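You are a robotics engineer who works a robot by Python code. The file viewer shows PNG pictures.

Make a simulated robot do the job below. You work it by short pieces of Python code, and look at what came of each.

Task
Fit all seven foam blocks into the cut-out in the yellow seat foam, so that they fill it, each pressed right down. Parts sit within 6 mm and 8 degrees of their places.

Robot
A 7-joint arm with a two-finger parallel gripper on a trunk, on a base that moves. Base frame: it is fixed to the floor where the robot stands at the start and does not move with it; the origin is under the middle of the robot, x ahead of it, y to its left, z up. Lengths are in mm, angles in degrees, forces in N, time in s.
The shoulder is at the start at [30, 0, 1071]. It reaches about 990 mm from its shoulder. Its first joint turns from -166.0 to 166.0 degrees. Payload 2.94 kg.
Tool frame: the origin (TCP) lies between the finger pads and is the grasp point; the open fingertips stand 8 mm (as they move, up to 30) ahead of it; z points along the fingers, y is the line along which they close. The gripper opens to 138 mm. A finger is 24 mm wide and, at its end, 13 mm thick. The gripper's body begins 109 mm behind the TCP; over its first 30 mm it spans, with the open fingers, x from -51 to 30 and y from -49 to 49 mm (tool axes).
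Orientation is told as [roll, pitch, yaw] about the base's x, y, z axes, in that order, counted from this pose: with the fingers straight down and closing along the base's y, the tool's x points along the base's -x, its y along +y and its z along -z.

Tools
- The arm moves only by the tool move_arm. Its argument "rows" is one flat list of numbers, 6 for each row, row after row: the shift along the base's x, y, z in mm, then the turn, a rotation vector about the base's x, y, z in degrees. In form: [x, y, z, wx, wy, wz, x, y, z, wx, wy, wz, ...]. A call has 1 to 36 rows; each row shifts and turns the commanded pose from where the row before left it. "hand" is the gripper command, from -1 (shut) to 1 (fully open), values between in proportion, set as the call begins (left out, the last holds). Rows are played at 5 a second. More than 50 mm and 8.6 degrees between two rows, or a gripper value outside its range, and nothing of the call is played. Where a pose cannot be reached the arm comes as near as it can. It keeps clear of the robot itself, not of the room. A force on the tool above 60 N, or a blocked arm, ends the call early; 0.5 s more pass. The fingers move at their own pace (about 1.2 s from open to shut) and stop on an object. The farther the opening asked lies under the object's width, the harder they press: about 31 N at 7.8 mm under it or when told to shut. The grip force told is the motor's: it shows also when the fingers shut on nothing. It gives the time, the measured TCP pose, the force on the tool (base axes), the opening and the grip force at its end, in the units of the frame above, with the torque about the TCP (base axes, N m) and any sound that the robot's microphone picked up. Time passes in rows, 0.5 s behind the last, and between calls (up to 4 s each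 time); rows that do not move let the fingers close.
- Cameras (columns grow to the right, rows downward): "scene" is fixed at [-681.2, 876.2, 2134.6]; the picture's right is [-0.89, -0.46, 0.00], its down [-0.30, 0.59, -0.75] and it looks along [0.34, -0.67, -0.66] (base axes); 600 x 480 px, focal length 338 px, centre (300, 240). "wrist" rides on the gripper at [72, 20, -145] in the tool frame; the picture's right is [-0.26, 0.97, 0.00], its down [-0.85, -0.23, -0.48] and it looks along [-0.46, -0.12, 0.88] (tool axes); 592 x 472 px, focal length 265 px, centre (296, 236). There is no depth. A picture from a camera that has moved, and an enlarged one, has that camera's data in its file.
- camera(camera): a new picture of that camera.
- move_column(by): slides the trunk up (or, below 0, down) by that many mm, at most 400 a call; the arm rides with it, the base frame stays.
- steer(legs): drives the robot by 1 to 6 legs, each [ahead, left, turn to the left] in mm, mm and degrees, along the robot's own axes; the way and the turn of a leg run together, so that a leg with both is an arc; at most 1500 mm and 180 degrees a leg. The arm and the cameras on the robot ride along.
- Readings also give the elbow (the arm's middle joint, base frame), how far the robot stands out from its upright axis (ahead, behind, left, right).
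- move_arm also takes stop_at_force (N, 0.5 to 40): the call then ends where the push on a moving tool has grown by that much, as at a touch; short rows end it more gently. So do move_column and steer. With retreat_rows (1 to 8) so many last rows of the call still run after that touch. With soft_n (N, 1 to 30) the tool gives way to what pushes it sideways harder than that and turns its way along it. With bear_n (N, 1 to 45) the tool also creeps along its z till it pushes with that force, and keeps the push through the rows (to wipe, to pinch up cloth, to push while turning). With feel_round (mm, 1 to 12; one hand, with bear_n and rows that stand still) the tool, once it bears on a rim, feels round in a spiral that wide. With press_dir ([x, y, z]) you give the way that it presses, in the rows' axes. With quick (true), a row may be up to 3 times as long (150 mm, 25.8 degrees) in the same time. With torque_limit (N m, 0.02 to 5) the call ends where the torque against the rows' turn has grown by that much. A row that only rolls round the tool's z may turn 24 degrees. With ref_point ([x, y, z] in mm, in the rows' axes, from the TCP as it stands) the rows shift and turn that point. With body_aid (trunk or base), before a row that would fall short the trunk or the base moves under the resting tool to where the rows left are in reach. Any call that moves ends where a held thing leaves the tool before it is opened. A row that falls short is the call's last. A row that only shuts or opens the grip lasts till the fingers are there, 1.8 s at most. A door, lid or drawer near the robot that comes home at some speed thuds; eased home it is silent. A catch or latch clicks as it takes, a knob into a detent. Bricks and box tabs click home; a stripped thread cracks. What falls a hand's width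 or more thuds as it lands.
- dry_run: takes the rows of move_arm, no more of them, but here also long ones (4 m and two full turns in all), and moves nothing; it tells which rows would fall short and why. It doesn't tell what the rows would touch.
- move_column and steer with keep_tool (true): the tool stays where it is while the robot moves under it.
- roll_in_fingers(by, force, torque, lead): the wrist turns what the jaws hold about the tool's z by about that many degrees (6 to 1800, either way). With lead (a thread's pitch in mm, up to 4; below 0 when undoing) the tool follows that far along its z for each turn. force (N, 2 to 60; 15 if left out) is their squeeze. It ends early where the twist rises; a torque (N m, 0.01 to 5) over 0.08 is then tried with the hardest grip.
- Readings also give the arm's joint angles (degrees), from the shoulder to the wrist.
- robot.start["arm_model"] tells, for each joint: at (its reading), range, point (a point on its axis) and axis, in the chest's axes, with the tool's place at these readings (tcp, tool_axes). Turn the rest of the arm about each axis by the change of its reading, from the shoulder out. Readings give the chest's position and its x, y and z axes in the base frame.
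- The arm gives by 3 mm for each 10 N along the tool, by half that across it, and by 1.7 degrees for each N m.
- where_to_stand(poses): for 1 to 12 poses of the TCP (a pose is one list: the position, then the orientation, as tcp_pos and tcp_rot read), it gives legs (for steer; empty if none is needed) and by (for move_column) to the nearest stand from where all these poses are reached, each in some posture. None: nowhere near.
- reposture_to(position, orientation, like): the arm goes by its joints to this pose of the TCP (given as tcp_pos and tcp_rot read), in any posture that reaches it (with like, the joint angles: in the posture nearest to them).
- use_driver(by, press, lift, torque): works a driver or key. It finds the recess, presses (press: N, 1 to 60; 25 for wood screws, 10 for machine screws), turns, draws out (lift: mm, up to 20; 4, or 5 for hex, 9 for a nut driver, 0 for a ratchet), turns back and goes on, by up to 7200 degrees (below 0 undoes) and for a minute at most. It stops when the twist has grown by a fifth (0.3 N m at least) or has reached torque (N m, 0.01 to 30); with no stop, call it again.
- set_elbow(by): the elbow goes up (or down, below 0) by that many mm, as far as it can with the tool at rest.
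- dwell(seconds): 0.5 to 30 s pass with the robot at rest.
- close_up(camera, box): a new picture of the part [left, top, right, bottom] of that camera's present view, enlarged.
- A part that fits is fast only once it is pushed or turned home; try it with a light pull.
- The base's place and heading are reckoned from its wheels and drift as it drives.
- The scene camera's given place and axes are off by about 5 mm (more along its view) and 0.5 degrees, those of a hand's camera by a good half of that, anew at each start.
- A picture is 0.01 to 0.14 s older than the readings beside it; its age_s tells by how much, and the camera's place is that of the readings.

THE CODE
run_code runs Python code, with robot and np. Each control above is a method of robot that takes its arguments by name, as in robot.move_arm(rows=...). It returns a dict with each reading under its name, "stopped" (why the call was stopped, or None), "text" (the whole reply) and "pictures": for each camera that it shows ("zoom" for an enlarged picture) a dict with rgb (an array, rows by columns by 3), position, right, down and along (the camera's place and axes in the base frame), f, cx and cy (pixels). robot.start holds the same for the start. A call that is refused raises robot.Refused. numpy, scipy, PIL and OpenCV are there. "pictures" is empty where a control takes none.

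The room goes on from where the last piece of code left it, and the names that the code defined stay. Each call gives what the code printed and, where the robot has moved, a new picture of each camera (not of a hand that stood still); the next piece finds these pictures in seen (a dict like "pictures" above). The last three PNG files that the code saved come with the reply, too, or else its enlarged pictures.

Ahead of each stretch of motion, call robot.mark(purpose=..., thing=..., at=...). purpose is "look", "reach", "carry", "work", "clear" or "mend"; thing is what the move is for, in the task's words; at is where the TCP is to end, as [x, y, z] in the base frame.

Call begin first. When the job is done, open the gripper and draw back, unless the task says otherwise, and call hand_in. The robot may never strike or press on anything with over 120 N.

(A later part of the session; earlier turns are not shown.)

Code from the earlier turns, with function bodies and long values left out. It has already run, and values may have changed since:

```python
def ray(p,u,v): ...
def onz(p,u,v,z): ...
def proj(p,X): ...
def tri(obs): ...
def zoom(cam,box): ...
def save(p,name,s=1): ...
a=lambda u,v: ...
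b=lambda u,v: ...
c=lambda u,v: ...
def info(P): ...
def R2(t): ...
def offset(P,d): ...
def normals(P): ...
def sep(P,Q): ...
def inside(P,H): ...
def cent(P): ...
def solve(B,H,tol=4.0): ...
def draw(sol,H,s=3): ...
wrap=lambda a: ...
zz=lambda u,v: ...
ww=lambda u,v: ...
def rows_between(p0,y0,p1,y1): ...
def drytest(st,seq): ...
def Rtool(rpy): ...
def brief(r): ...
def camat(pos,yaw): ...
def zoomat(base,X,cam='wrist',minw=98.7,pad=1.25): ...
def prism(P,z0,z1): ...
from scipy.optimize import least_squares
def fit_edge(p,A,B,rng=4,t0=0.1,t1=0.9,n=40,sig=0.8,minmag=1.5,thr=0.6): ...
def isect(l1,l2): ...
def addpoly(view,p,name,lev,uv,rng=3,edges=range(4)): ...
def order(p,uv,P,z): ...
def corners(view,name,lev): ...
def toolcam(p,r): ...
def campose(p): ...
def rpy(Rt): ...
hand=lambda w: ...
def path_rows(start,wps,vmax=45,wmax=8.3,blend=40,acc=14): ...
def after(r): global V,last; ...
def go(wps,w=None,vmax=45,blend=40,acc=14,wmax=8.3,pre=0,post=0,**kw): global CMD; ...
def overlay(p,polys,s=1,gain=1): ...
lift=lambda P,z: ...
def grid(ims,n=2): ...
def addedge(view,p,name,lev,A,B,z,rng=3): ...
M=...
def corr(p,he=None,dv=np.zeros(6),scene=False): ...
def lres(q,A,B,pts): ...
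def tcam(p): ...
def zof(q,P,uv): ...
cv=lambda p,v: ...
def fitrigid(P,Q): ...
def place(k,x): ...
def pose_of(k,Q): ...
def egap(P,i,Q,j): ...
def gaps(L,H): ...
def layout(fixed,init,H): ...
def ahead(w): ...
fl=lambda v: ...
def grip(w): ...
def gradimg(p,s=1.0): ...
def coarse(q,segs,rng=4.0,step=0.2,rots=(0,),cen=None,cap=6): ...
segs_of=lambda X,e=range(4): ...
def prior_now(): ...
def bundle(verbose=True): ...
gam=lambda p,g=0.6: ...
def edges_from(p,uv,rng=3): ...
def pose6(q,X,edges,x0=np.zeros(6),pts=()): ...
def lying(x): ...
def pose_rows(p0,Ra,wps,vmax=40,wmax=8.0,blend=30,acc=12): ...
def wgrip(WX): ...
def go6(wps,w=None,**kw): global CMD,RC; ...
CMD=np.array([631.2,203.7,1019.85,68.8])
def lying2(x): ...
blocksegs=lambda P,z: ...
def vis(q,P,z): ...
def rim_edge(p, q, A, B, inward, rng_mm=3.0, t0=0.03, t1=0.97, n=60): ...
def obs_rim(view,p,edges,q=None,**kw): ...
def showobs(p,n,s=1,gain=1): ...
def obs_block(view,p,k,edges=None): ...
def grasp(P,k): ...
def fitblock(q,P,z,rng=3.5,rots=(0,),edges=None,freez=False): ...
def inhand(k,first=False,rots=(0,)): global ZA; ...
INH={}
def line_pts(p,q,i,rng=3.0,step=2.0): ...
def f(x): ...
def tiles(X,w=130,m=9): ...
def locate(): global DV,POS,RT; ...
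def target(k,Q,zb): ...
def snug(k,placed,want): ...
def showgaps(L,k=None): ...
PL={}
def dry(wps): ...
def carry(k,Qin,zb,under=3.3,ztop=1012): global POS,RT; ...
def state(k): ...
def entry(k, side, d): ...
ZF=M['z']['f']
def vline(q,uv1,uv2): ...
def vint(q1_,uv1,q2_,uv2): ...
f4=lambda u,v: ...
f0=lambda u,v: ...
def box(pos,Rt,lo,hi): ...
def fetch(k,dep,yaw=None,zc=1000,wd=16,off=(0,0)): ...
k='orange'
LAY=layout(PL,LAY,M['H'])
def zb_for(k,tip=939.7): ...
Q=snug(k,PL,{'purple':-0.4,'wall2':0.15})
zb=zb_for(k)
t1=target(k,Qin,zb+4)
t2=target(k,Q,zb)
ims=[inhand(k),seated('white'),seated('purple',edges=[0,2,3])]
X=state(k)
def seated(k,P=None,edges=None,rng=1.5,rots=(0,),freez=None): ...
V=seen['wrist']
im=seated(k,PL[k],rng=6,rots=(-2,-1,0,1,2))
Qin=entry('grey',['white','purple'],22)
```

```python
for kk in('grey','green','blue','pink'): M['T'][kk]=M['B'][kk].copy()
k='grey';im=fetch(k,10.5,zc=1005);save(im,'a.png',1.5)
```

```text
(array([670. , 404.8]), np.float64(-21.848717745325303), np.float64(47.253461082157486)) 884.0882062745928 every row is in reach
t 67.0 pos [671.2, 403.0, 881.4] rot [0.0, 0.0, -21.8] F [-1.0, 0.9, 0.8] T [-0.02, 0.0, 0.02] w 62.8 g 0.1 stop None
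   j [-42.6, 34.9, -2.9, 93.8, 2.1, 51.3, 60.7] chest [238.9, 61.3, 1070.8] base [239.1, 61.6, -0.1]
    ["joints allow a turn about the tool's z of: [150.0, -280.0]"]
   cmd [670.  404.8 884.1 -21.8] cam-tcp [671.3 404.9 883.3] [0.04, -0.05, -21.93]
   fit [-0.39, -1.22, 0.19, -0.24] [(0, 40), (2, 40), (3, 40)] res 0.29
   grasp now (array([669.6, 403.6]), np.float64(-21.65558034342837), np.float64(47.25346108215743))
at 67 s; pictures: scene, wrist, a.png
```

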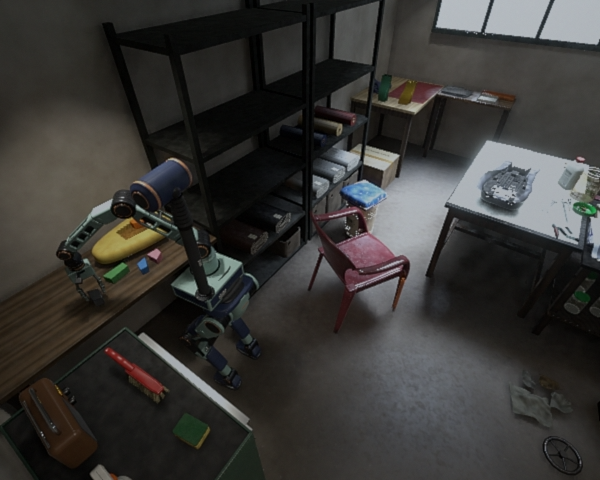

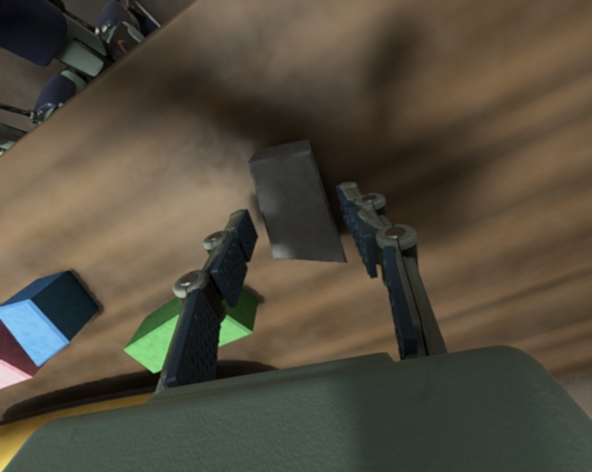

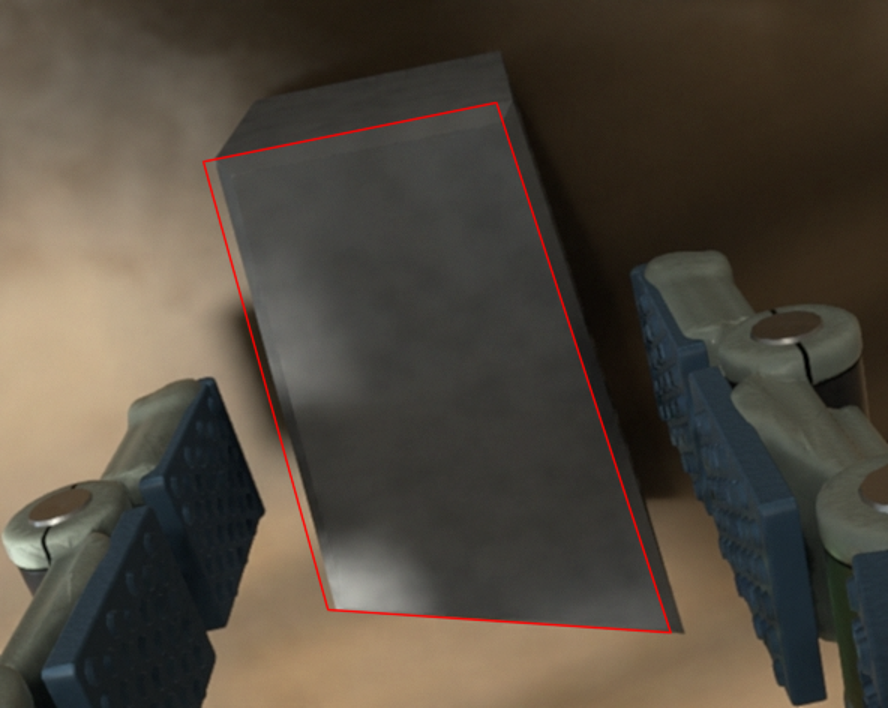

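```python
def fitblock(q,P,z,rng=3.5,rots=(0,),edges=None,freez=False):
    c=P.mean(0);d,th=coarse(q,blocksegs(P,z),rng=rng,rots=rots,cen=c,step=0.25)
    mk=lambda x:lift((P-c)@R2(np.radians(x[2])).T+c+x[:2],z+x[3])
    es=[i for i in vis(q,P,z) if edges is None or i in edges];best=None
    for o in [np.zeros(2)]+list(normals(P)*1.8):
        x=np.r_[d[:2]+o,th,0];s=None
        for rg in (4,2.5):
            uv=proj(q,mk(x));E=[(i,fit_edge(q,uv[i],uv[(i+1)%4],rg,minmag=0.7)) for i in es];E=[(i,f) for i,f in E if f and f[1]>=12]
            if len(E)<2: s=None;break
            s=least_squares(lambda x:np.r_[np.concatenate([lres(q,mk(x)[i],mk(x)[(i+1)%4],f[0]) for i,f in E]),x[3]*(0.15 if freez else 50)],x+1e-3,loss='soft_l1',f_scale=0.5);x=s.x
        if s is None: continue
        X=mk(x);uv=proj(q,lift(offset(X[:,:2],-2),X[0,2]+2));I=[fit_edge(q,uv[i],uv[(i+1)%4],2,minmag=0.4) for i in es]
        sc=sum(f[1] for i,f in E)+0.5*sum(f[1] for f in I if f)-8*np.abs(s.fun[:-1]).max()-5*abs(x[3])
        if best is None or sc>best[0]: best=(sc,x,E,np.abs(s.fun[:-1]).max())
    sc,x,E,e=best
    print('   fit',x.round(2).tolist(),[(i,f[1]) for i,f in E],'res',e.round(2))
    return mk(x)
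p=zoomat(V,prism(M['T'][k],845,866));q=corr(p,dv=prior_now());M['T'][k]=fitblock(q,M['T'][k],M['z']['t'],freez=True)[:,:2]
Qin=entry('grey',['white','purple'],27);carry(k,Qin,944)
```

```text
fit [0.5, 2.0, 0.21, 1.44] [(0, 40), (1, 40), (2, 37), (3, 31)] res 1.55
   gaps {'grey-wall0': [2.1, 2.1], 'white-grey': [26.7, 26.8], 'purple-grey': [27.3, 27.3], 'orange-grey': [3.0, 1.1]}
t 67.5 pos [671.3, 403.2, 881.2] rot [0.0, 0.0, -21.8] F [0.1, -0.4, 0.0] T [0.01, 0.0, -0.05] w 47.6 g 10.4 stop None
   j [-42.6, 34.9, -2.9, 93.8, 2.1, 51.2, 60.7] chest [238.9, 61.4, 1070.8] base [239.1, 61.6, -0.1]
    ['mean force: [0.12, -0.34, 0.17]', "joints allow a turn about the tool's z of: [150.0, -280.0]"]
   cmd [670.  404.8 884.1 -21.8] cam-tcp [671.4 405.  883.3] [0.07, -0.06, -21.93]
   fit [-0.33, -0.9, -0.29, 1.45] [(0, 40), (1, 35), (2, 37), (3, 21)] res 1.84
   in hand [[41.1, 19.3, 17.9], [43.8, -19.5, 17.9], [-27.1, -24.9, 18.0], [-45.3, 26.4, 18.0]]
t 72.4 pos [797.0, -6.4, 1005.2] rot [0.0, 0.0, -11.6] F [0.4, -0.1, 0.3] T [-0.03, 0.0, 0.0] w 47.6 g 10.2 stop None
   j [-2.6, 27.6, -13.9, 84.8, 6.9, 68.4, -0.8] chest [238.9, 61.4, 1071.1] base [239.1, 61.6, -0.1]
    ["joints allow a turn about the tool's z of: [210.0, -220.0]"]
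   cmd [ 796.6   -6.9 1006.7  -11.9] cam-tcp [ 794.6   -5.8 1005. ] [0.17, 0.12, -11.67]
   locate [90, 0, 5, 60] med 0.1 pos [ 795.8   -6.9 1006. ] [0.01, 0.32, -11.66] cmd-pos [0.8 0.1 0.6]
   fit [0.09, -0.09, 0.02, -0.19] [(0, 38), (1, 36), (2, 37), (3, 25)] res 1.45
   in hand [[41.0, 19.2, 18.3], [43.7, -19.6, 18.2], [-27.2, -25.0, 18.0], [-45.4, 26.4, 18.1]]
   gaps {'grey-wall0': [1.3, 1.4], 'white-grey': [26.4, 26.3], 'purple-grey': [27.0, 26.9], 'orange-grey': [3.7, 1.7]}
   bottom above floor 51.5 tips z 977.4
at 72 s; pictures: scene, wrist, a.png
```

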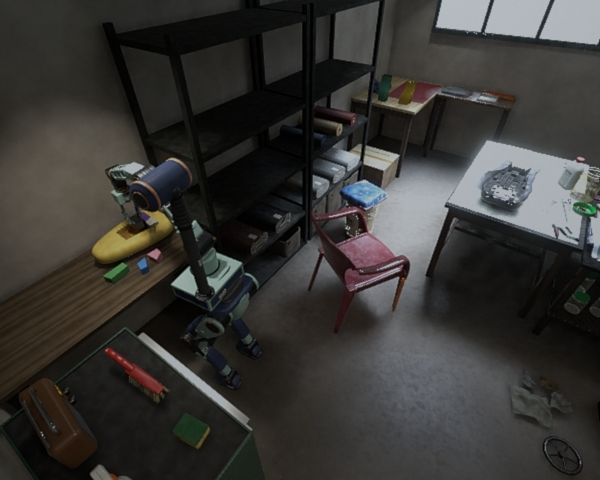

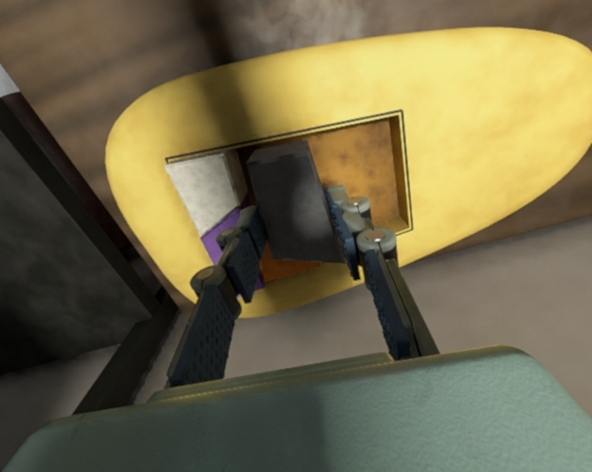

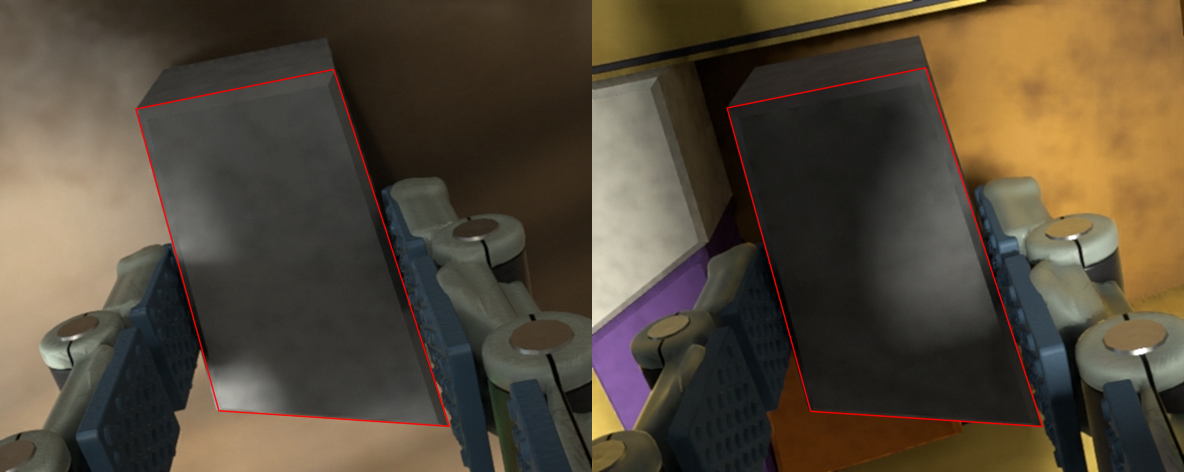

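```python
PL['orange']=snug('orange',{kk:v for kk,v in PL.items() if kk!='orange'},{'purple':0,'wall2':0})
def shifted(k,want,base=None):
    x0=pose_of(k,LAY[k] if base is None else base)
    def f(x):
        G={(kk[1] if kk[0]==k else kk[0]):v for kk,v in gaps({**PL,k:place(k,x0+np.r_[x,0])},M['H']).items() if k in kk}
        return np.concatenate([G[o]-v for o,v in want.items()])
    Q=place(k,x0+np.r_[least_squares(f,np.zeros(2)+1e-3).x,0]);showgaps({**PL,k:Q},k);return Q
QB=shifted(k,{'white':22.5,'orange':-0.4});QC=shifted(k,{'white':-0.5,'wall0':0.8})
zb=zb_for(k,940.2)
t0=target(k,Qin,ZF+47);t1=target(k,Qin,zb+1);t2=target(k,QB,zb);t3=target(k,QC,zb)
robot.mark(purpose='carry',thing=k+' foam block',at=fl(t3[:3]))
r=go([t0,t1,t2,t3],vmax=4.5,acc=4,blend=1.5,stop_at_force=6)
locate();ims=[inhand(k,rots=(-2,-1,0,1,2)),seated('white')];X=state(k);showgaps(PL)
p=zoomat(V,prism(M['H'],922,938),pad=1.0);save(overlay(corr(p,dv=DV),[lift(PL[kk],ZF+43.5) for kk in PL],s=2,gain=1.5),'b.png');save(grid(ims),'a.png')
```

```text
gaps {'grey-wall0': [8.7, 8.7], 'white-grey': [22.5, 22.5], 'purple-grey': [23.0, 23.0], 'orange-grey': [-0.4, -0.4]}
   gaps {'grey-wall0': [0.8, 0.8], 'white-grey': [-0.6, -0.4], 'purple-grey': [0.0, 0.0], 'orange-grey': [1.0, 1.1]}
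t 75.9 pos [789.6, -32.1, 967.9] rot [0.1, 0.0, -12.1] F [0.4, 0.1, -0.5] T [0.01, -0.01, -0.02] w 47.6 g 9.6 stop None
   j [0.1, 29.2, -13.9, 88.9, 7.7, 62.9, -3.8] chest [238.8, 61.4, 1071.1] base [239.1, 61.6, -0.1]
    ["joints allow a turn about the tool's z of: [210.0, -210.0]"]
   cmd [788.8 -32.6 969.4 -12.1] cam-tcp [788.7 -33.  969. ] [0.18, -0.02, -12.28]
   locate [100, 0, 25, 52] med 0.09 pos [788.3 -32.2 968.5] [0.12, 0.3, -12.08] cmd-pos [ 0.5 -0.4  0.9]
   fit [-0.07, 0.03, -0.23, 0.27] [(0, 36), (1, 33), (2, 40), (3, 29)] res 1.02
   in hand [[41.0, 19.4, 17.9], [43.9, -19.4, 17.8], [-27.0, -25.1, 17.8], [-45.4, 26.2, 18.0]]
   fit [-0.57, -1.21, -0.04, 0.74] [(0, 38), (1, 40), (2, 40)] res 0.86
   white above floor 0.7
   gaps {'grey-wall0': [1.0, 0.7], 'white-grey': [1.4, 1.8], 'purple-grey': [0.4, 0.6], 'orange-grey': [0.8, 1.3]}
   bottom above floor 14.2 tips z 939.9
   gaps {'white-wall0': [0.0, 0.1], 'white-wall1': [-0.4, -0.2], 'purple-wall1': [0.5, 0.4], 'purple-wall2': [1.3, 1.2], 'orange-wall2': [0.0, -0.0], 'white-purple': [0.7, 0.8], 'purple-orange': [0.0, -0.0]}
at 76 s; pictures: scene, wrist, b.png, a.png
```

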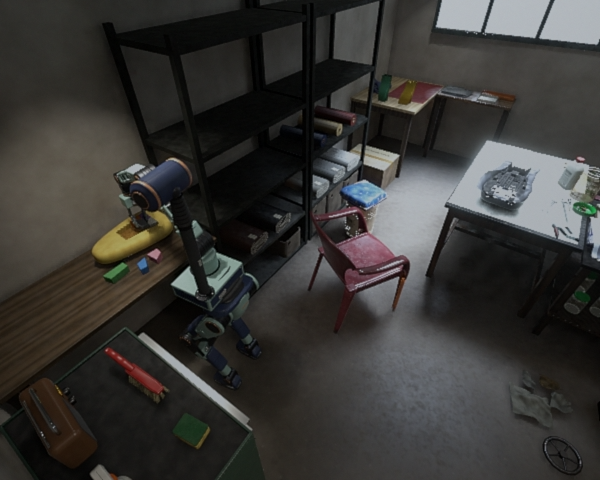

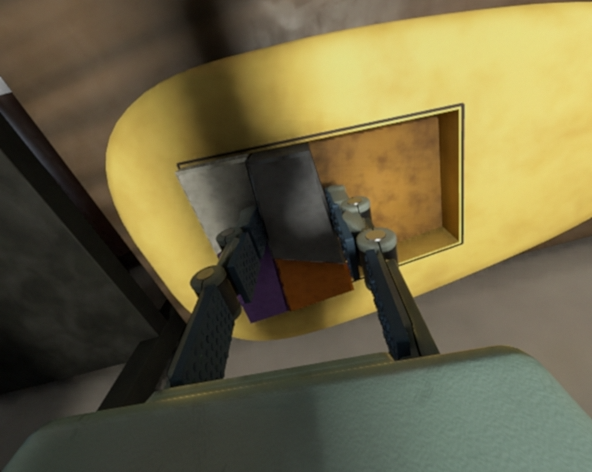

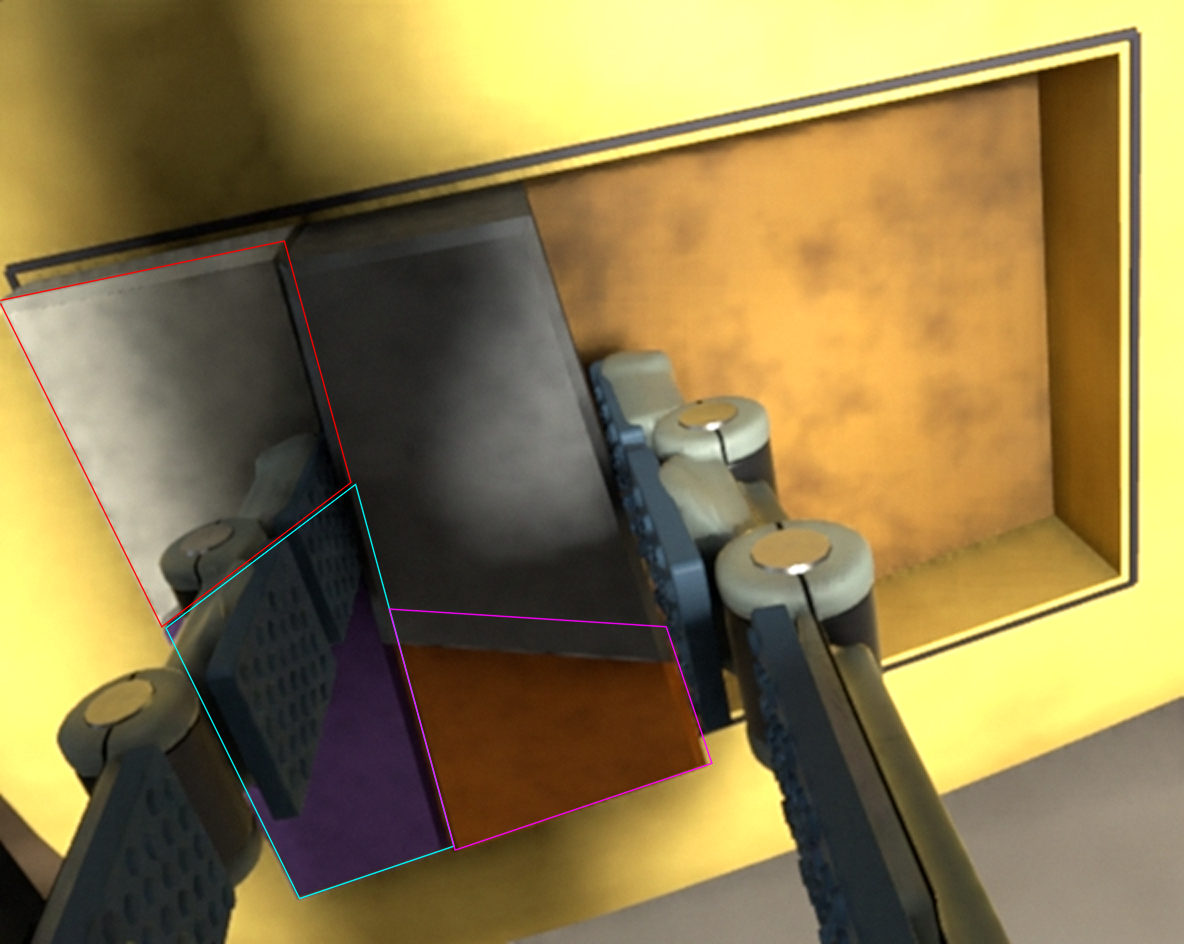

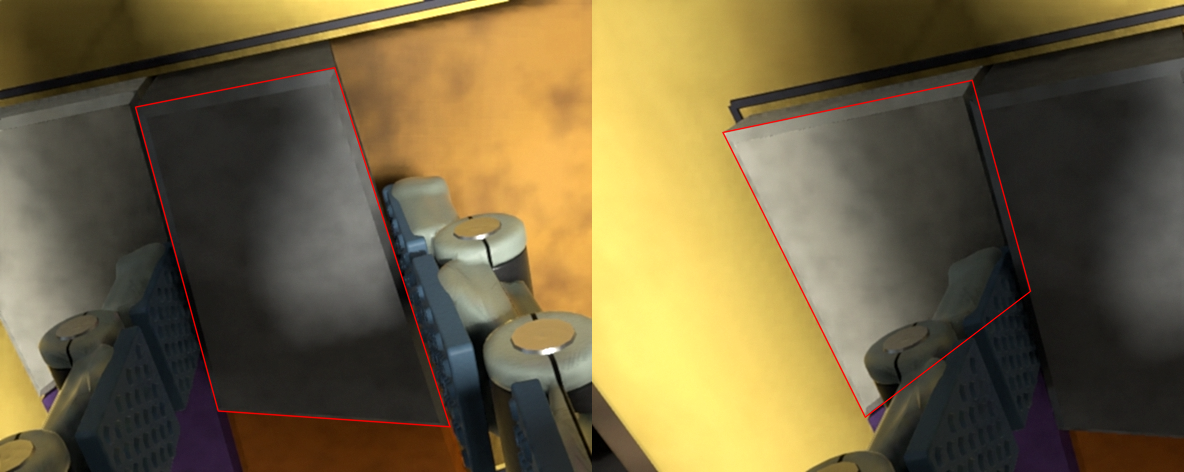

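```python
robot.mark(purpose='clear',thing=k+' foam block',at=fl([*CMD[:2],1000]))
r=grip(52.5)
locate();im=seated(k,X[:,:2],rng=4,rots=(-2,-1,0,1,2));showgaps(PL);save(im,'a.png',1.5)
def whole(name='b.png',gain=1.5):
    p=zoomat(V,prism(M['H'],922,938),pad=1.05);save(overlay(corr(p,dv=DV),[lift(PL[kk],ZF+43.5) for kk in PL],s=2,gain=gain),name)
whole()
```

```text
t 76.5 pos [789.5, -32.3, 967.9] rot [0.0, 0.1, -12.2] F [0.3, -0.5, -0.4] T [-0.03, 0.01, 0.01] w 52.1 g 0.1 stop None
   j [0.1, 29.2, -14.0, 88.9, 7.6, 63.0, -3.7] chest [238.9, 61.4, 1071.1] base [239.1, 61.6, -0.1]
    ['mean force: [-0.04, 0.22, 0.33]', "joints allow a turn about the tool's z of: [210.0, -210.0]"]
   cmd [788.8 -32.6 969.4 -12.1] cam-tcp [788.7 -33.1 969. ] [0.14, 0.02, -12.31]
   locate [100, 0, 29, 48] med 0.12 pos [788.2 -32.5 968.4] [0.17, 0.36, -12.1] cmd-pos [ 0.6 -0.1  1. ]
   fit [1.98, -2.72, 0.82, -1.81] [(0, 40), (1, 40), (2, 22), (3, 39)] res 1.25
   grey above floor -1.8
   gaps {'white-wall0': [0.0, 0.1], 'white-wall1': [-0.4, -0.2], 'purple-wall1': [0.5, 0.4], 'purple-wall2': [1.3, 1.2], 'orange-wall2': [0.0, -0.0], 'grey-wall0': [3.4, 3.7], 'white-purple': [0.7, 0.8], 'white-grey': [-0.6, -0.9], 'purple-grey': [-1.2, -1.4], 'purple-orange': [0.0, -0.0], 'orange-grey': [-1.7, -2.0]}
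at 77 s; pictures: scene, wrist, a.png, b.png
```

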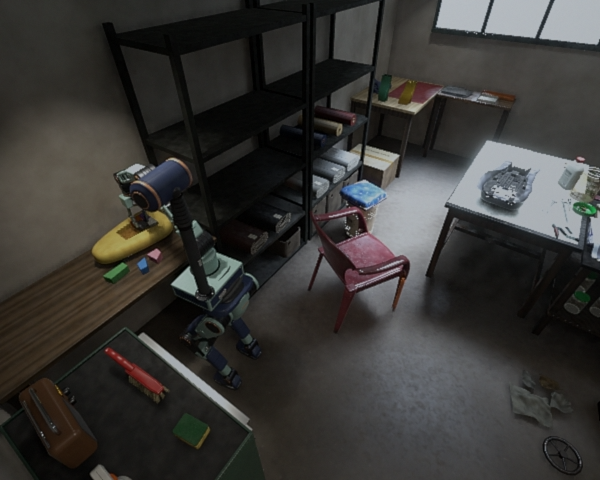

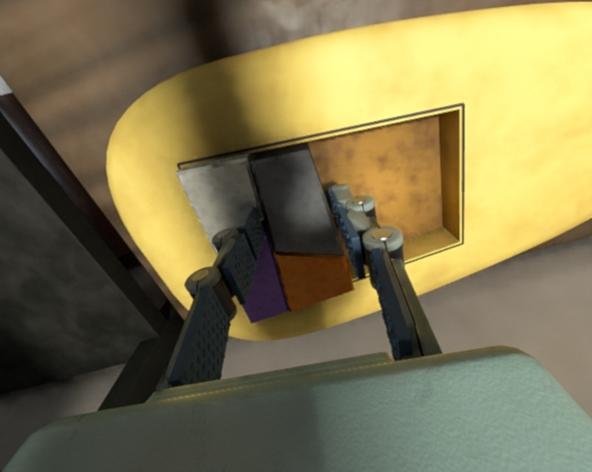

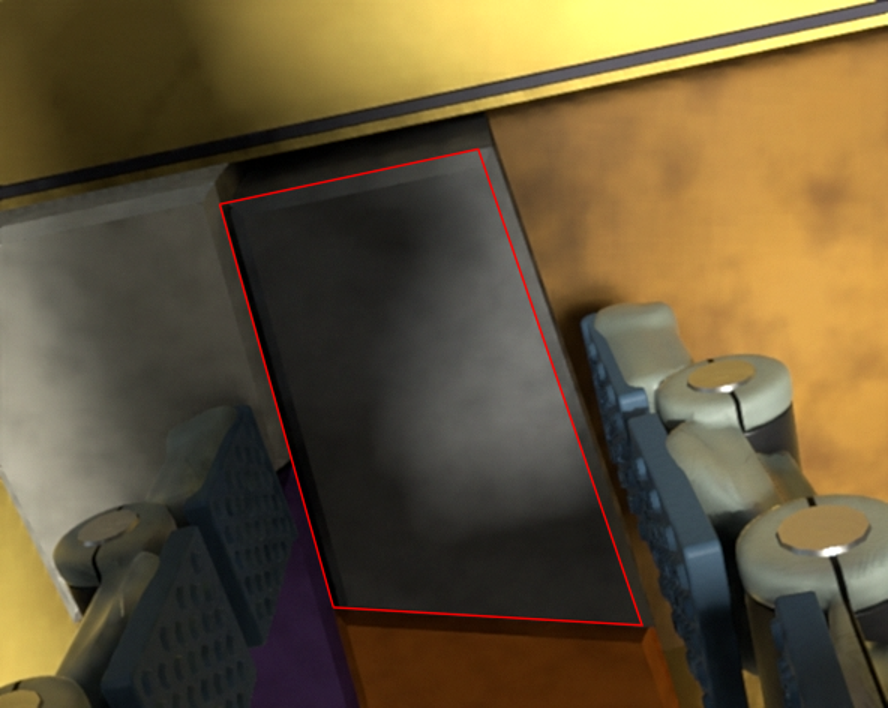

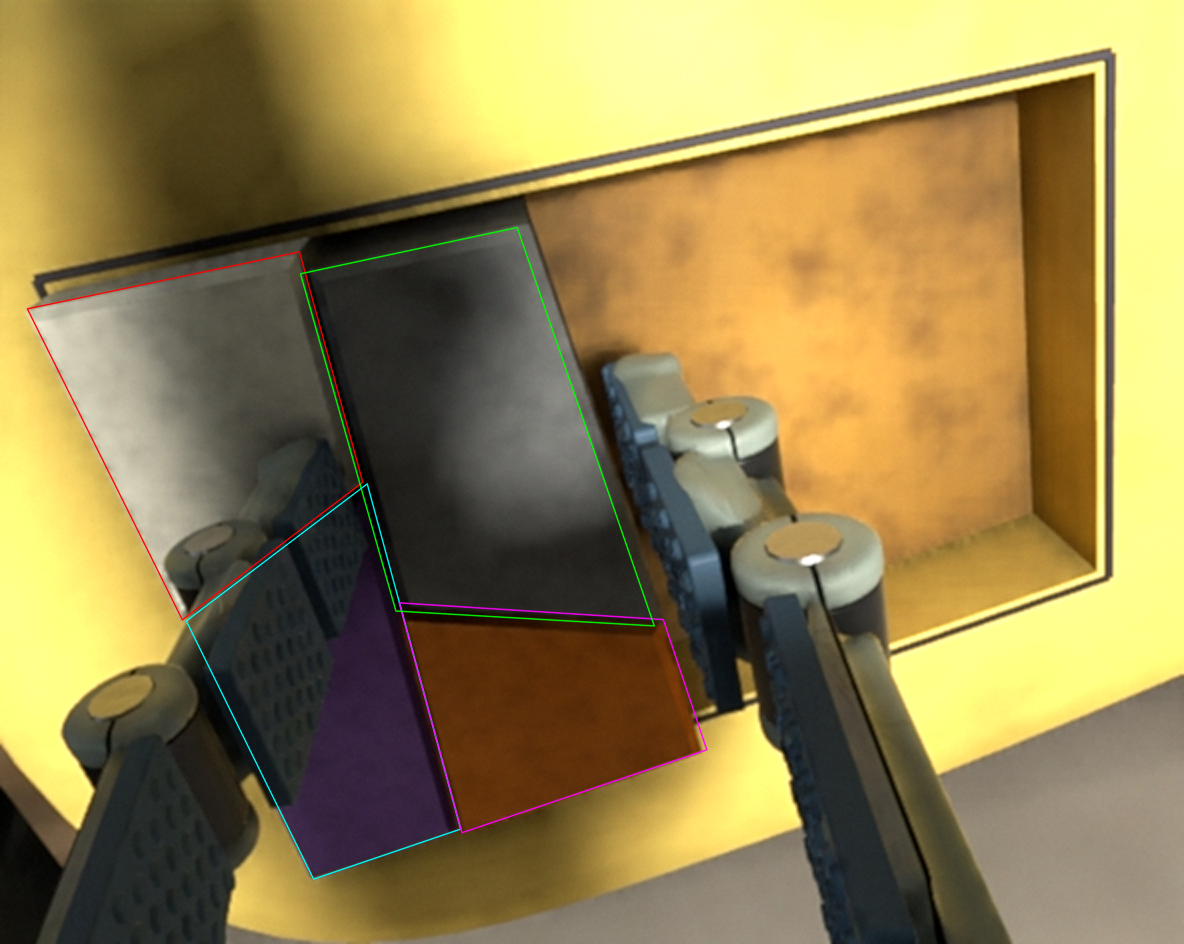

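```python
V=seen['wrist'];locate()
p=zoomat(V,prism(offset(X[:,:2],4),ZF+27.5,ZF+45.5));q=corr(p,dv=DV);save(gam(p,0.55),'a.png',2)
Pg=QC;Xg=np.r_[lift(Pg,ZF+43.5),lift(offset(Pg,-2),ZF+45.5)]
print(proj(q,Xg)*2)
```

```text
locate [100, 0, 29, 48] med 0.11 pos [788.2 -32.5 968.4] [0.18, 0.37, -12.1] cmd-pos [ 0.6 -0.1  1. ]
[[649.6 173.3]
 [298.2 246.3]
 [447.4 796.6]
 [864.5 823.4]
 [637.7 199.1]
 [318.1 265. ]
 [458.7 792. ]
 [845.5 816.9]]
at 77 s; pictures: a.png
```

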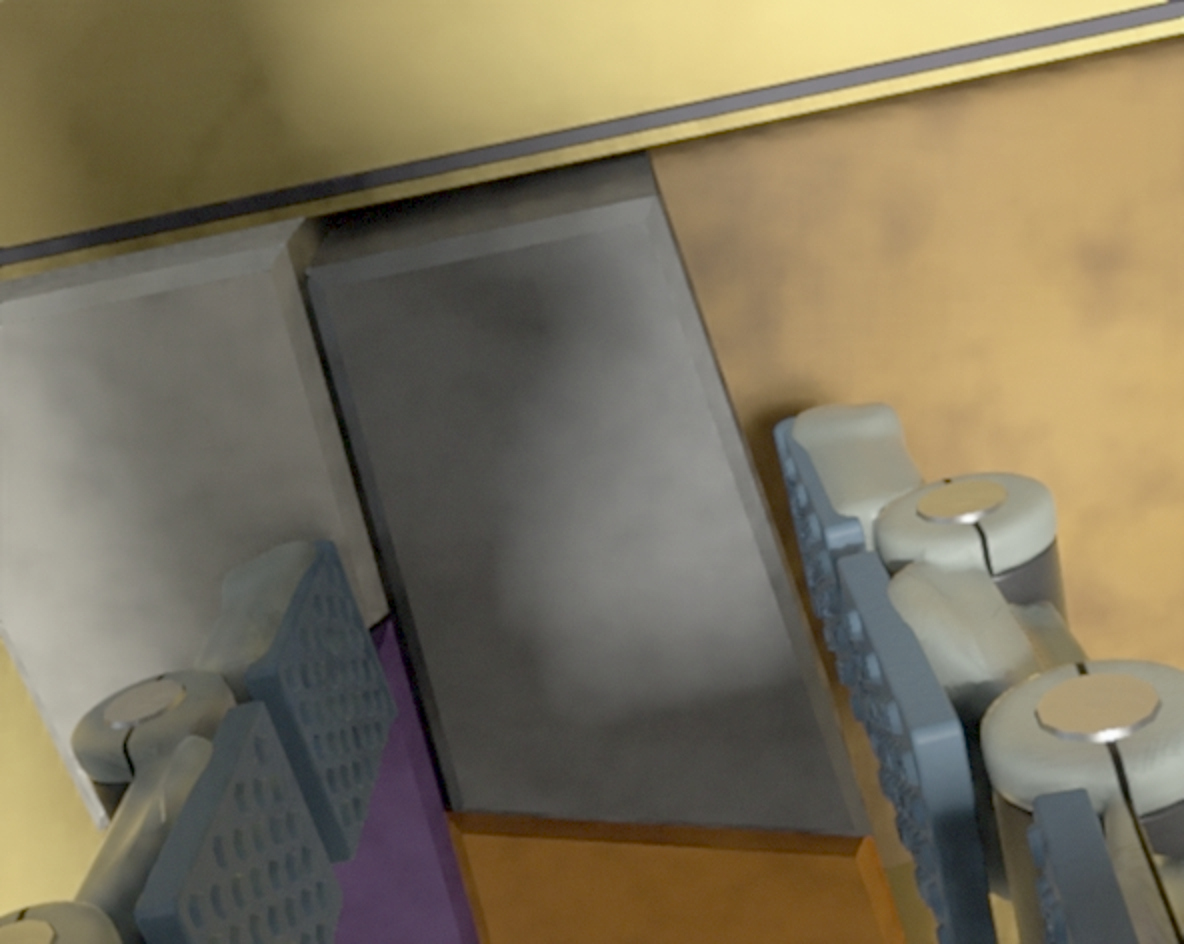

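```python
x,e,Y=pose6(q,Xg,[],pts=[(i,np.array(uv)/2) for i,uv in [(0,(656,196)),(1,(306,271)),(4,(645,224)),(5,(326,291)),(6,(462,811)),(7,(853,836))]]);print(x,e,Y[4:])
pp=Y[4:6].mean(0)*0.72+Y[6:8].mean(0)*0.28;print(pp)
top=Y[4:,2].max();zt_=top+30+4+1
robot.mark(purpose='work',thing='grey foam block',at=fl([*pp[:2],ZF+46+30]))
r=go([[*(CMD[:2]*0.6+pp[:2]*0.4),zt_,CMD[3]]],vmax=12,acc=12)
r=go([[*pp[:2],zt_,CMD[3]]],w=14,vmax=5,acc=5)
r=go([[*pp[:2],ZF+46+30-5,CMD[3]]],vmax=3,acc=3,stop_at_force=12)
locate();print('tips',POS[2]-30);PL['grey']=QC;whole(gain=1.8)
```

```text
[ 2.4 -0.4  1.  -0.   0.1  0. ] 0.45537724414734837 [[755.6  -8.  939. ]
 [746.  -41.9 939.1]
 [810.9 -60.7 938.9]
 [836.8 -18.1 938.9]]
[771.3 -29.  939. ]
t 77.4 pos [780.5, -32.2, 971.3] rot [0.1, 0.0, -12.1] F [0.2, 0.3, 0.6] T [-0.01, -0.03, -0.02] w 52.1 g 0.1 stop None
   j [0.0, 27.9, -14.0, 90.3, 7.4, 62.7, -3.7] chest [239.0, 61.4, 1071.1] base [239.1, 61.6, -0.1]
    ["joints allow a turn about the tool's z of: [210.0, -220.0]"]
   cmd [781.8 -31.1 974.1 -12.1] cam-tcp [780.3 -31.7 971.3] [0.15, 0.11, -12.31]
t 78.5 pos [771.5, -28.5, 972.9] rot [0.0, 0.0, -12.1] F [0.1, 0.4, -0.1] T [0.01, 0.02, 0.0] w 14.1 g 0.1 stop None
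   j [-0.5, 26.2, -14.1, 92.8, 7.1, 61.9, -3.5] chest [238.9, 61.4, 1071.1] base [239.1, 61.6, -0.1]
    ["joints allow a turn about the tool's z of: [210.0, -220.0]"]
   cmd [771.3 -29.  974.1 -12.1] cam-tcp [769.8 -29.7 973.5] [0.11, 0.03, -12.21]
t 79.7 pos [770.5, -27.0, 966.1] rot [0.1, -0.2, -12.1] F [0.7, 1.5, 11.0] T [-0.01, 0.07, -0.02] w 14.1 g 0.1 stop None
   j [-0.4, 26.6, -14.0, 93.3, 7.2, 60.8, -3.6] chest [239.2, 60.8, 1071.4] base [239.1, 61.6, -0.1]
    ["joints allow a turn about the tool's z of: [210.0, -220.0]"]
   cmd [771.3 -29.  963.4 -12.1] cam-tcp [770.5 -28.  966.9] [0.13, -0.15, -12.22]
   locate [108, 0, 35, 46] med 0.1 pos [771.2 -28.  967. ] [0.16, 0.01, -12.09] cmd-pos [ 0.1 -1.  -3.6]
tips 937.0367024300829
at 80 s; pictures: scene, wrist, b.png
```

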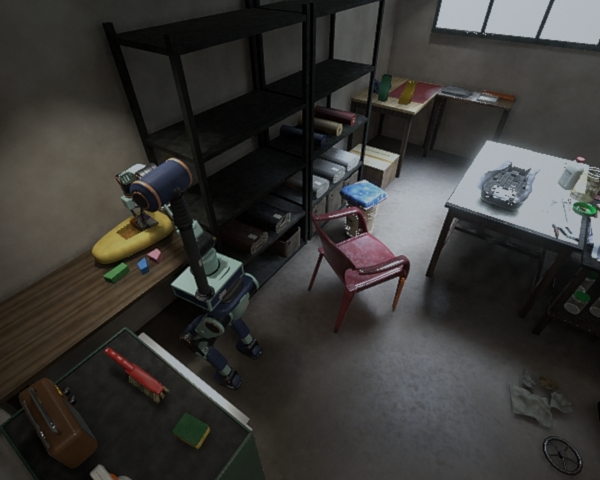

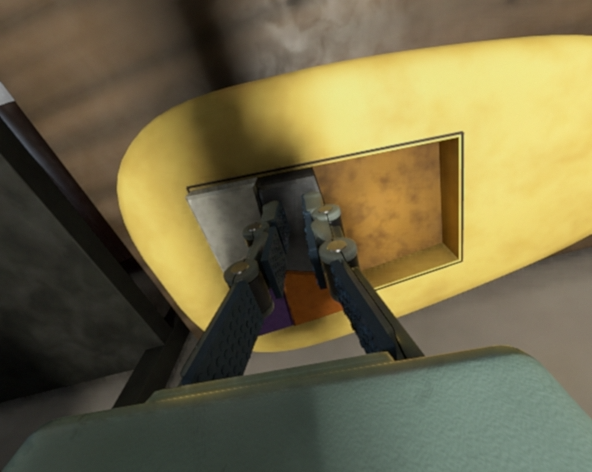

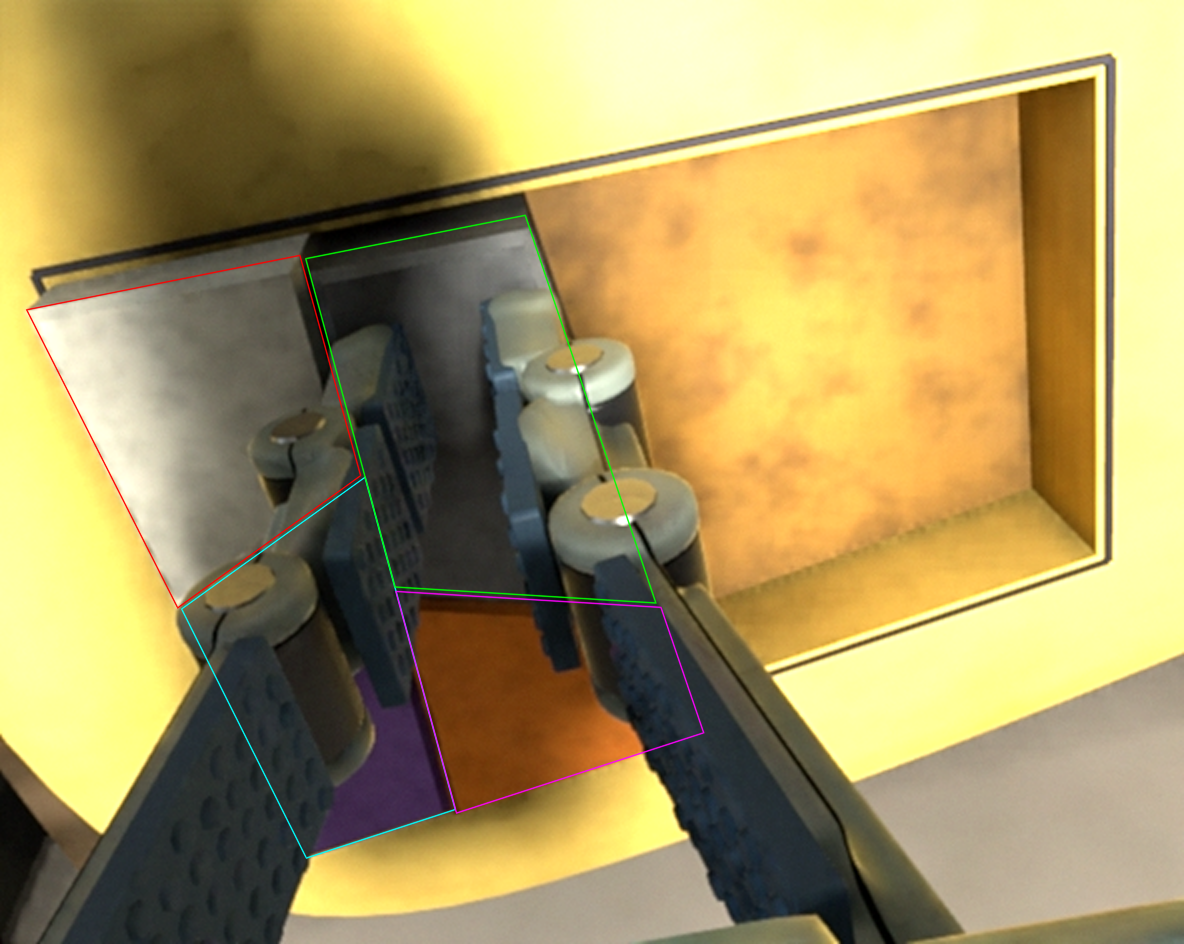

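```python
PL['grey']=QC+[2.6,-0.5]
k='green';im=fetch(k,12.5,zc=1000);save(im,'a.png',1.5)
LAY=layout(PL,LAY,M['H']);Qin=entry(k,['wall3'],12)
```

```text
(array([705.2, 252.6]), np.float64(85.5529985124025), np.float64(47.40229046590033)) 882.0749297338916 every row is in reach
t 83.8 pos [704.7, 251.6, 879.3] rot [-0.1, 0.1, 85.4] F [0.2, 0.0, 0.4] T [0.01, 0.0, -0.01] w 64.0 g 0.0 stop None
   j [-15.2, 28.8, 10.7, 105.9, -7.1, 45.9, -56.0] chest [239.7, 60.5, 1071.2] base [239.1, 61.6, -0.1]
    ["joints allow a turn about the tool's z of: [280.0, -160.0]"]
   cmd [705.2 252.6 882.1  85.6] cam-tcp [703.1 250.3 879. ] [0.05, 0.12, 85.42]
   fit [-0.2, -1.73, 0.25, 2.56] [(0, 28), (1, 18), (2, 38), (3, 40)] res 0.92
   grasp now (array([705. , 250.9]), np.float64(85.80404605468505), np.float64(47.402290465900144))
   gaps {'green-wall2': [1.7, 1.6], 'green-wall3': [12.0, 12.0], 'green-wall0': [1.7, 1.6]}
at 84 s; pictures: scene, wrist, a.png
```

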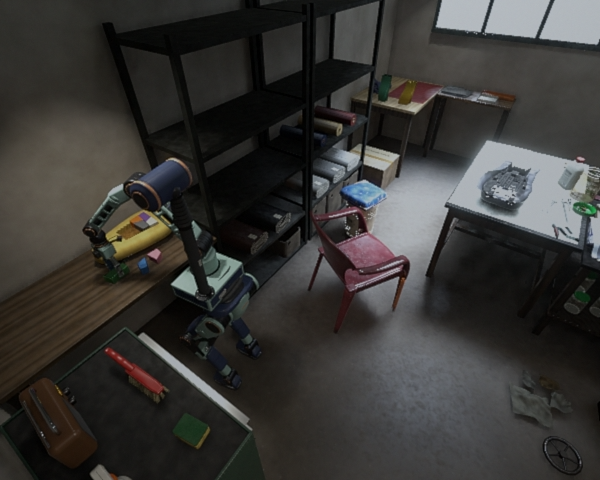

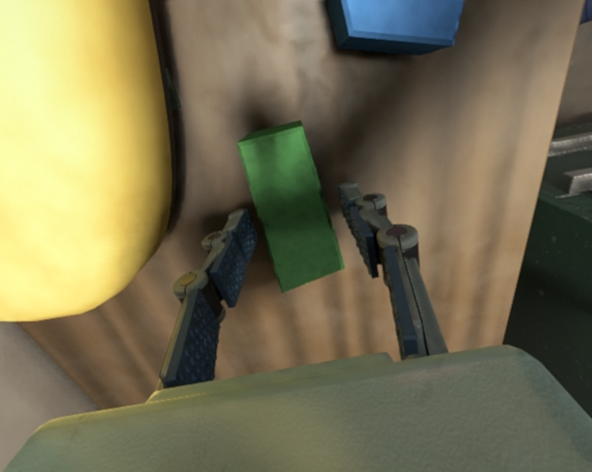

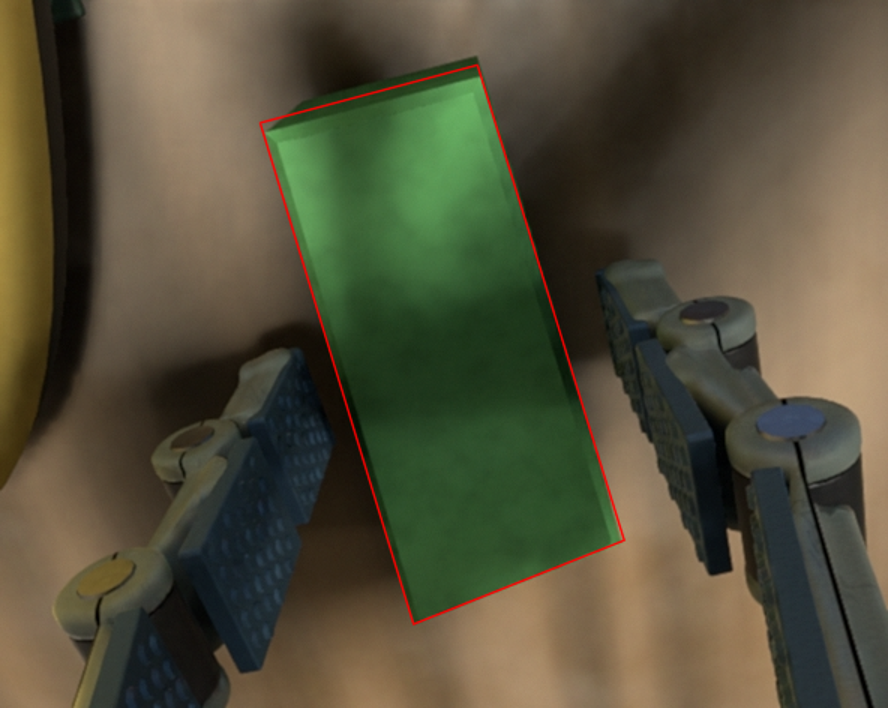

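```python
CMD[2]-=2.0
p=zoomat(V,prism(M['T'][k],845,866));q=corr(p,dv=prior_now());M['T'][k]=fitblock(q,M['B'][k],M['z']['t'],rng=2.5)[:,:2]
carry(k,Qin,943)
```

```text
fit [-0.28, 0.3, 0.2, -0.0] [(0, 29), (1, 40), (2, 27), (3, 40)] res 2.59
t 84.3 pos [704.8, 251.6, 879.4] rot [-0.1, 0.1, 85.4] F [-0.8, 0.6, 0.0] T [0.0, 0.0, -0.01] w 47.0 g 8.4 stop None
   j [-15.1, 28.8, 10.7, 105.9, -7.1, 45.9, -56.1] chest [238.7, 61.7, 1071.3] base [239.1, 61.6, -0.1]
    ['mean force: [0.3, -0.2, 0.1]', "joints allow a turn about the tool's z of: [280.0, -160.0]"]
   cmd [705.2 252.6 880.1  85.6] cam-tcp [703.2 250.2 879. ] [0.04, 0.11, 85.42]
   fit [0.06, -0.05, -0.07, -0.48] [(0, 21), (1, 40), (2, 32), (3, 39)] res 1.0
   in hand [[-47.8, 25.6, 16.5], [55.2, 18.8, 16.7], [56.2, -20.2, 16.6], [-58.7, -26.7, 16.4]]
t 88.7 pos [825.0, 48.0, 1003.7] rot [0.1, 0.2, -14.4] F [0.2, -0.4, -1.1] T [-0.02, 0.04, -0.02] w 47.0 g 8.3 stop None
   j [-6.9, 31.6, -12.5, 78.6, 6.9, 70.6, 8.4] chest [238.9, 61.7, 1071.7] base [239.1, 61.6, -0.1]
    ["joints allow a turn about the tool's z of: [190.0, -220.0]"]
   cmd [ 825.6   48.2 1004.3  -14.6] cam-tcp [ 824.7   48.  1003.7] [0.04, 0.06, -14.64]
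   locate [101, 0, 5, 30] med 0.08 pos [ 824.3   47.5 1003.7] [0.05, 0.15, -14.5] cmd-pos [1.3 0.6 0.6]
   fit [-0.0, 0.09, 0.05, 0.39] [(0, 20), (1, 40), (2, 35), (3, 26)] res 1.19
   in hand [[-47.7, 25.7, 16.1], [55.3, 18.8, 16.2], [56.2, -20.1, 16.2], [-58.7, -26.5, 16.1]]
   gaps {'green-wall2': [2.8, 2.9], 'green-wall3': [12.6, 12.9], 'green-wall0': [0.5, 0.5]}
   bottom above floor 51.1 tips z 975.0
at 89 s; pictures: scene, wrist, a.png
```

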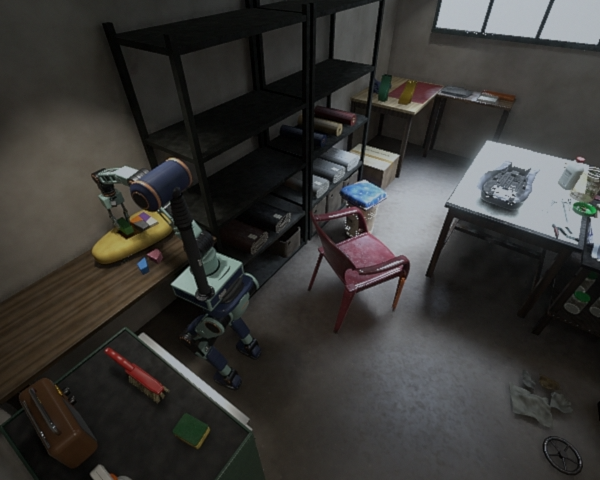

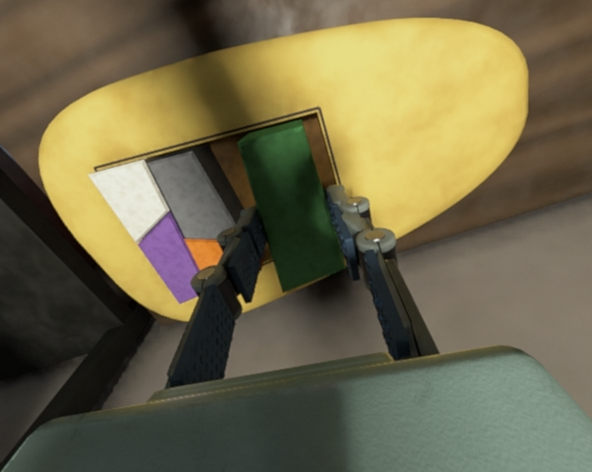

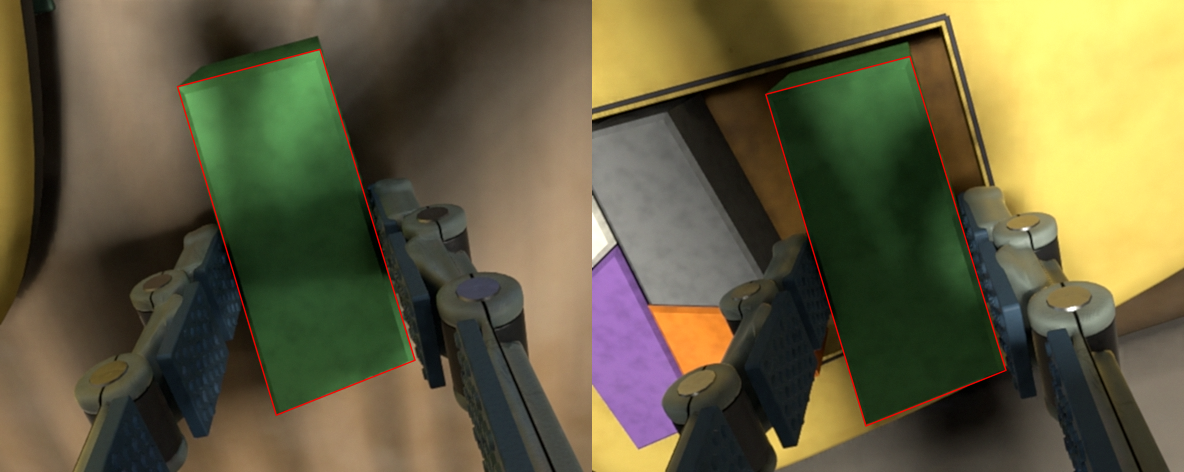

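```python
ims=[seated('white',freez=False),seated('grey',edges=[0,2,3],freez=False)];showgaps(PL)
p=zoom('wrist',[80,140,290,307.4]);save(overlay(corr(p,dv=DV),[lift(PL[kk],ZF+43.5) for kk in PL],s=2,gain=1.2),'c.png')
Q=entry(k,['wall3'],-0.3)
t0=target(k,Qin,ZF+38);t1=target(k,Qin,ZF+7);t2=target(k,Q,ZF+1.2)
robot.mark(purpose='carry',thing=k+' foam block',at=fl(t2[:3]))
r=go([t0,t1,t2],vmax=5,acc=4,blend=3,stop_at_force=6)
locate();im=inhand(k,rots=(-1,0,1));X=state(k);save(grid(ims+[im]),'a.png')
```

```text
fit [0.11, 0.27, 0.04, 0.0] [(0, 40), (1, 40), (3, 39)] res 0.24
   white above floor 0.0
   fit [-0.1, 0.9, 0.35, 0.0] [(0, 40), (2, 26), (3, 37)] res 0.64
   grey above floor 0.0
   gaps {'white-wall0': [0.0, 0.1], 'white-wall1': [-0.1, 0.1], 'purple-wall1': [0.5, 0.4], 'purple-wall2': [1.3, 1.2], 'orange-wall2': [0.0, -0.0], 'grey-wall0': [3.0, 3.2], 'white-purple': [0.5, 0.7], 'white-grey': [1.6, 1.4], 'purple-grey': [1.3, 1.1], 'purple-orange': [0.0, -0.0], 'orange-grey': [-0.6, -0.9]}
   gaps {'green-wall2': [0.3, 0.1], 'green-wall3': [-0.3, -0.3], 'green-wall0': [0.2, 0.2]}
t 91.5 pos [828.1, 60.2, 953.3] rot [-0.1, -0.1, -14.9] F [-1.4, -2.4, 0.2] T [-0.08, 0.05, 0.14] w 47.0 g 7.8 stop None
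   j [-7.9, 34.6, -11.9, 82.0, 7.3, 64.1, 9.8] chest [238.6, 61.5, 1071.7] base [239.1, 61.6, -0.2]
    ["joints allow a turn about the tool's z of: [190.0, -220.0]"]
   cmd [828.9  60.8 954.4 -14.8] cam-tcp [828.3  60.8 954.7] [-0.02, 0.0, -15.04]
   locate [96, 0, 12, 9] med 0.09 pos [827.4  60.  954.3] [-0.07, -0.05, -14.87] cmd-pos [1.6 0.9 0.1]
   fit [-0.01, 0.03, -0.13, -0.3] [(0, 23), (1, 40), (2, 34), (3, 39)] res 2.11
   in hand [[-47.8, 25.6, 16.4], [55.2, 19.0, 16.4], [56.2, -20.0, 16.5], [-58.6, -26.6, 16.5]]
   gaps {'green-wall2': [0.7, 0.3], 'green-wall3': [0.3, -0.3], 'green-wall0': [0.2, -0.1]}
   bottom above floor 1.4 tips z 925.6
at 92 s; pictures: scene, wrist, c.png, a.png
```

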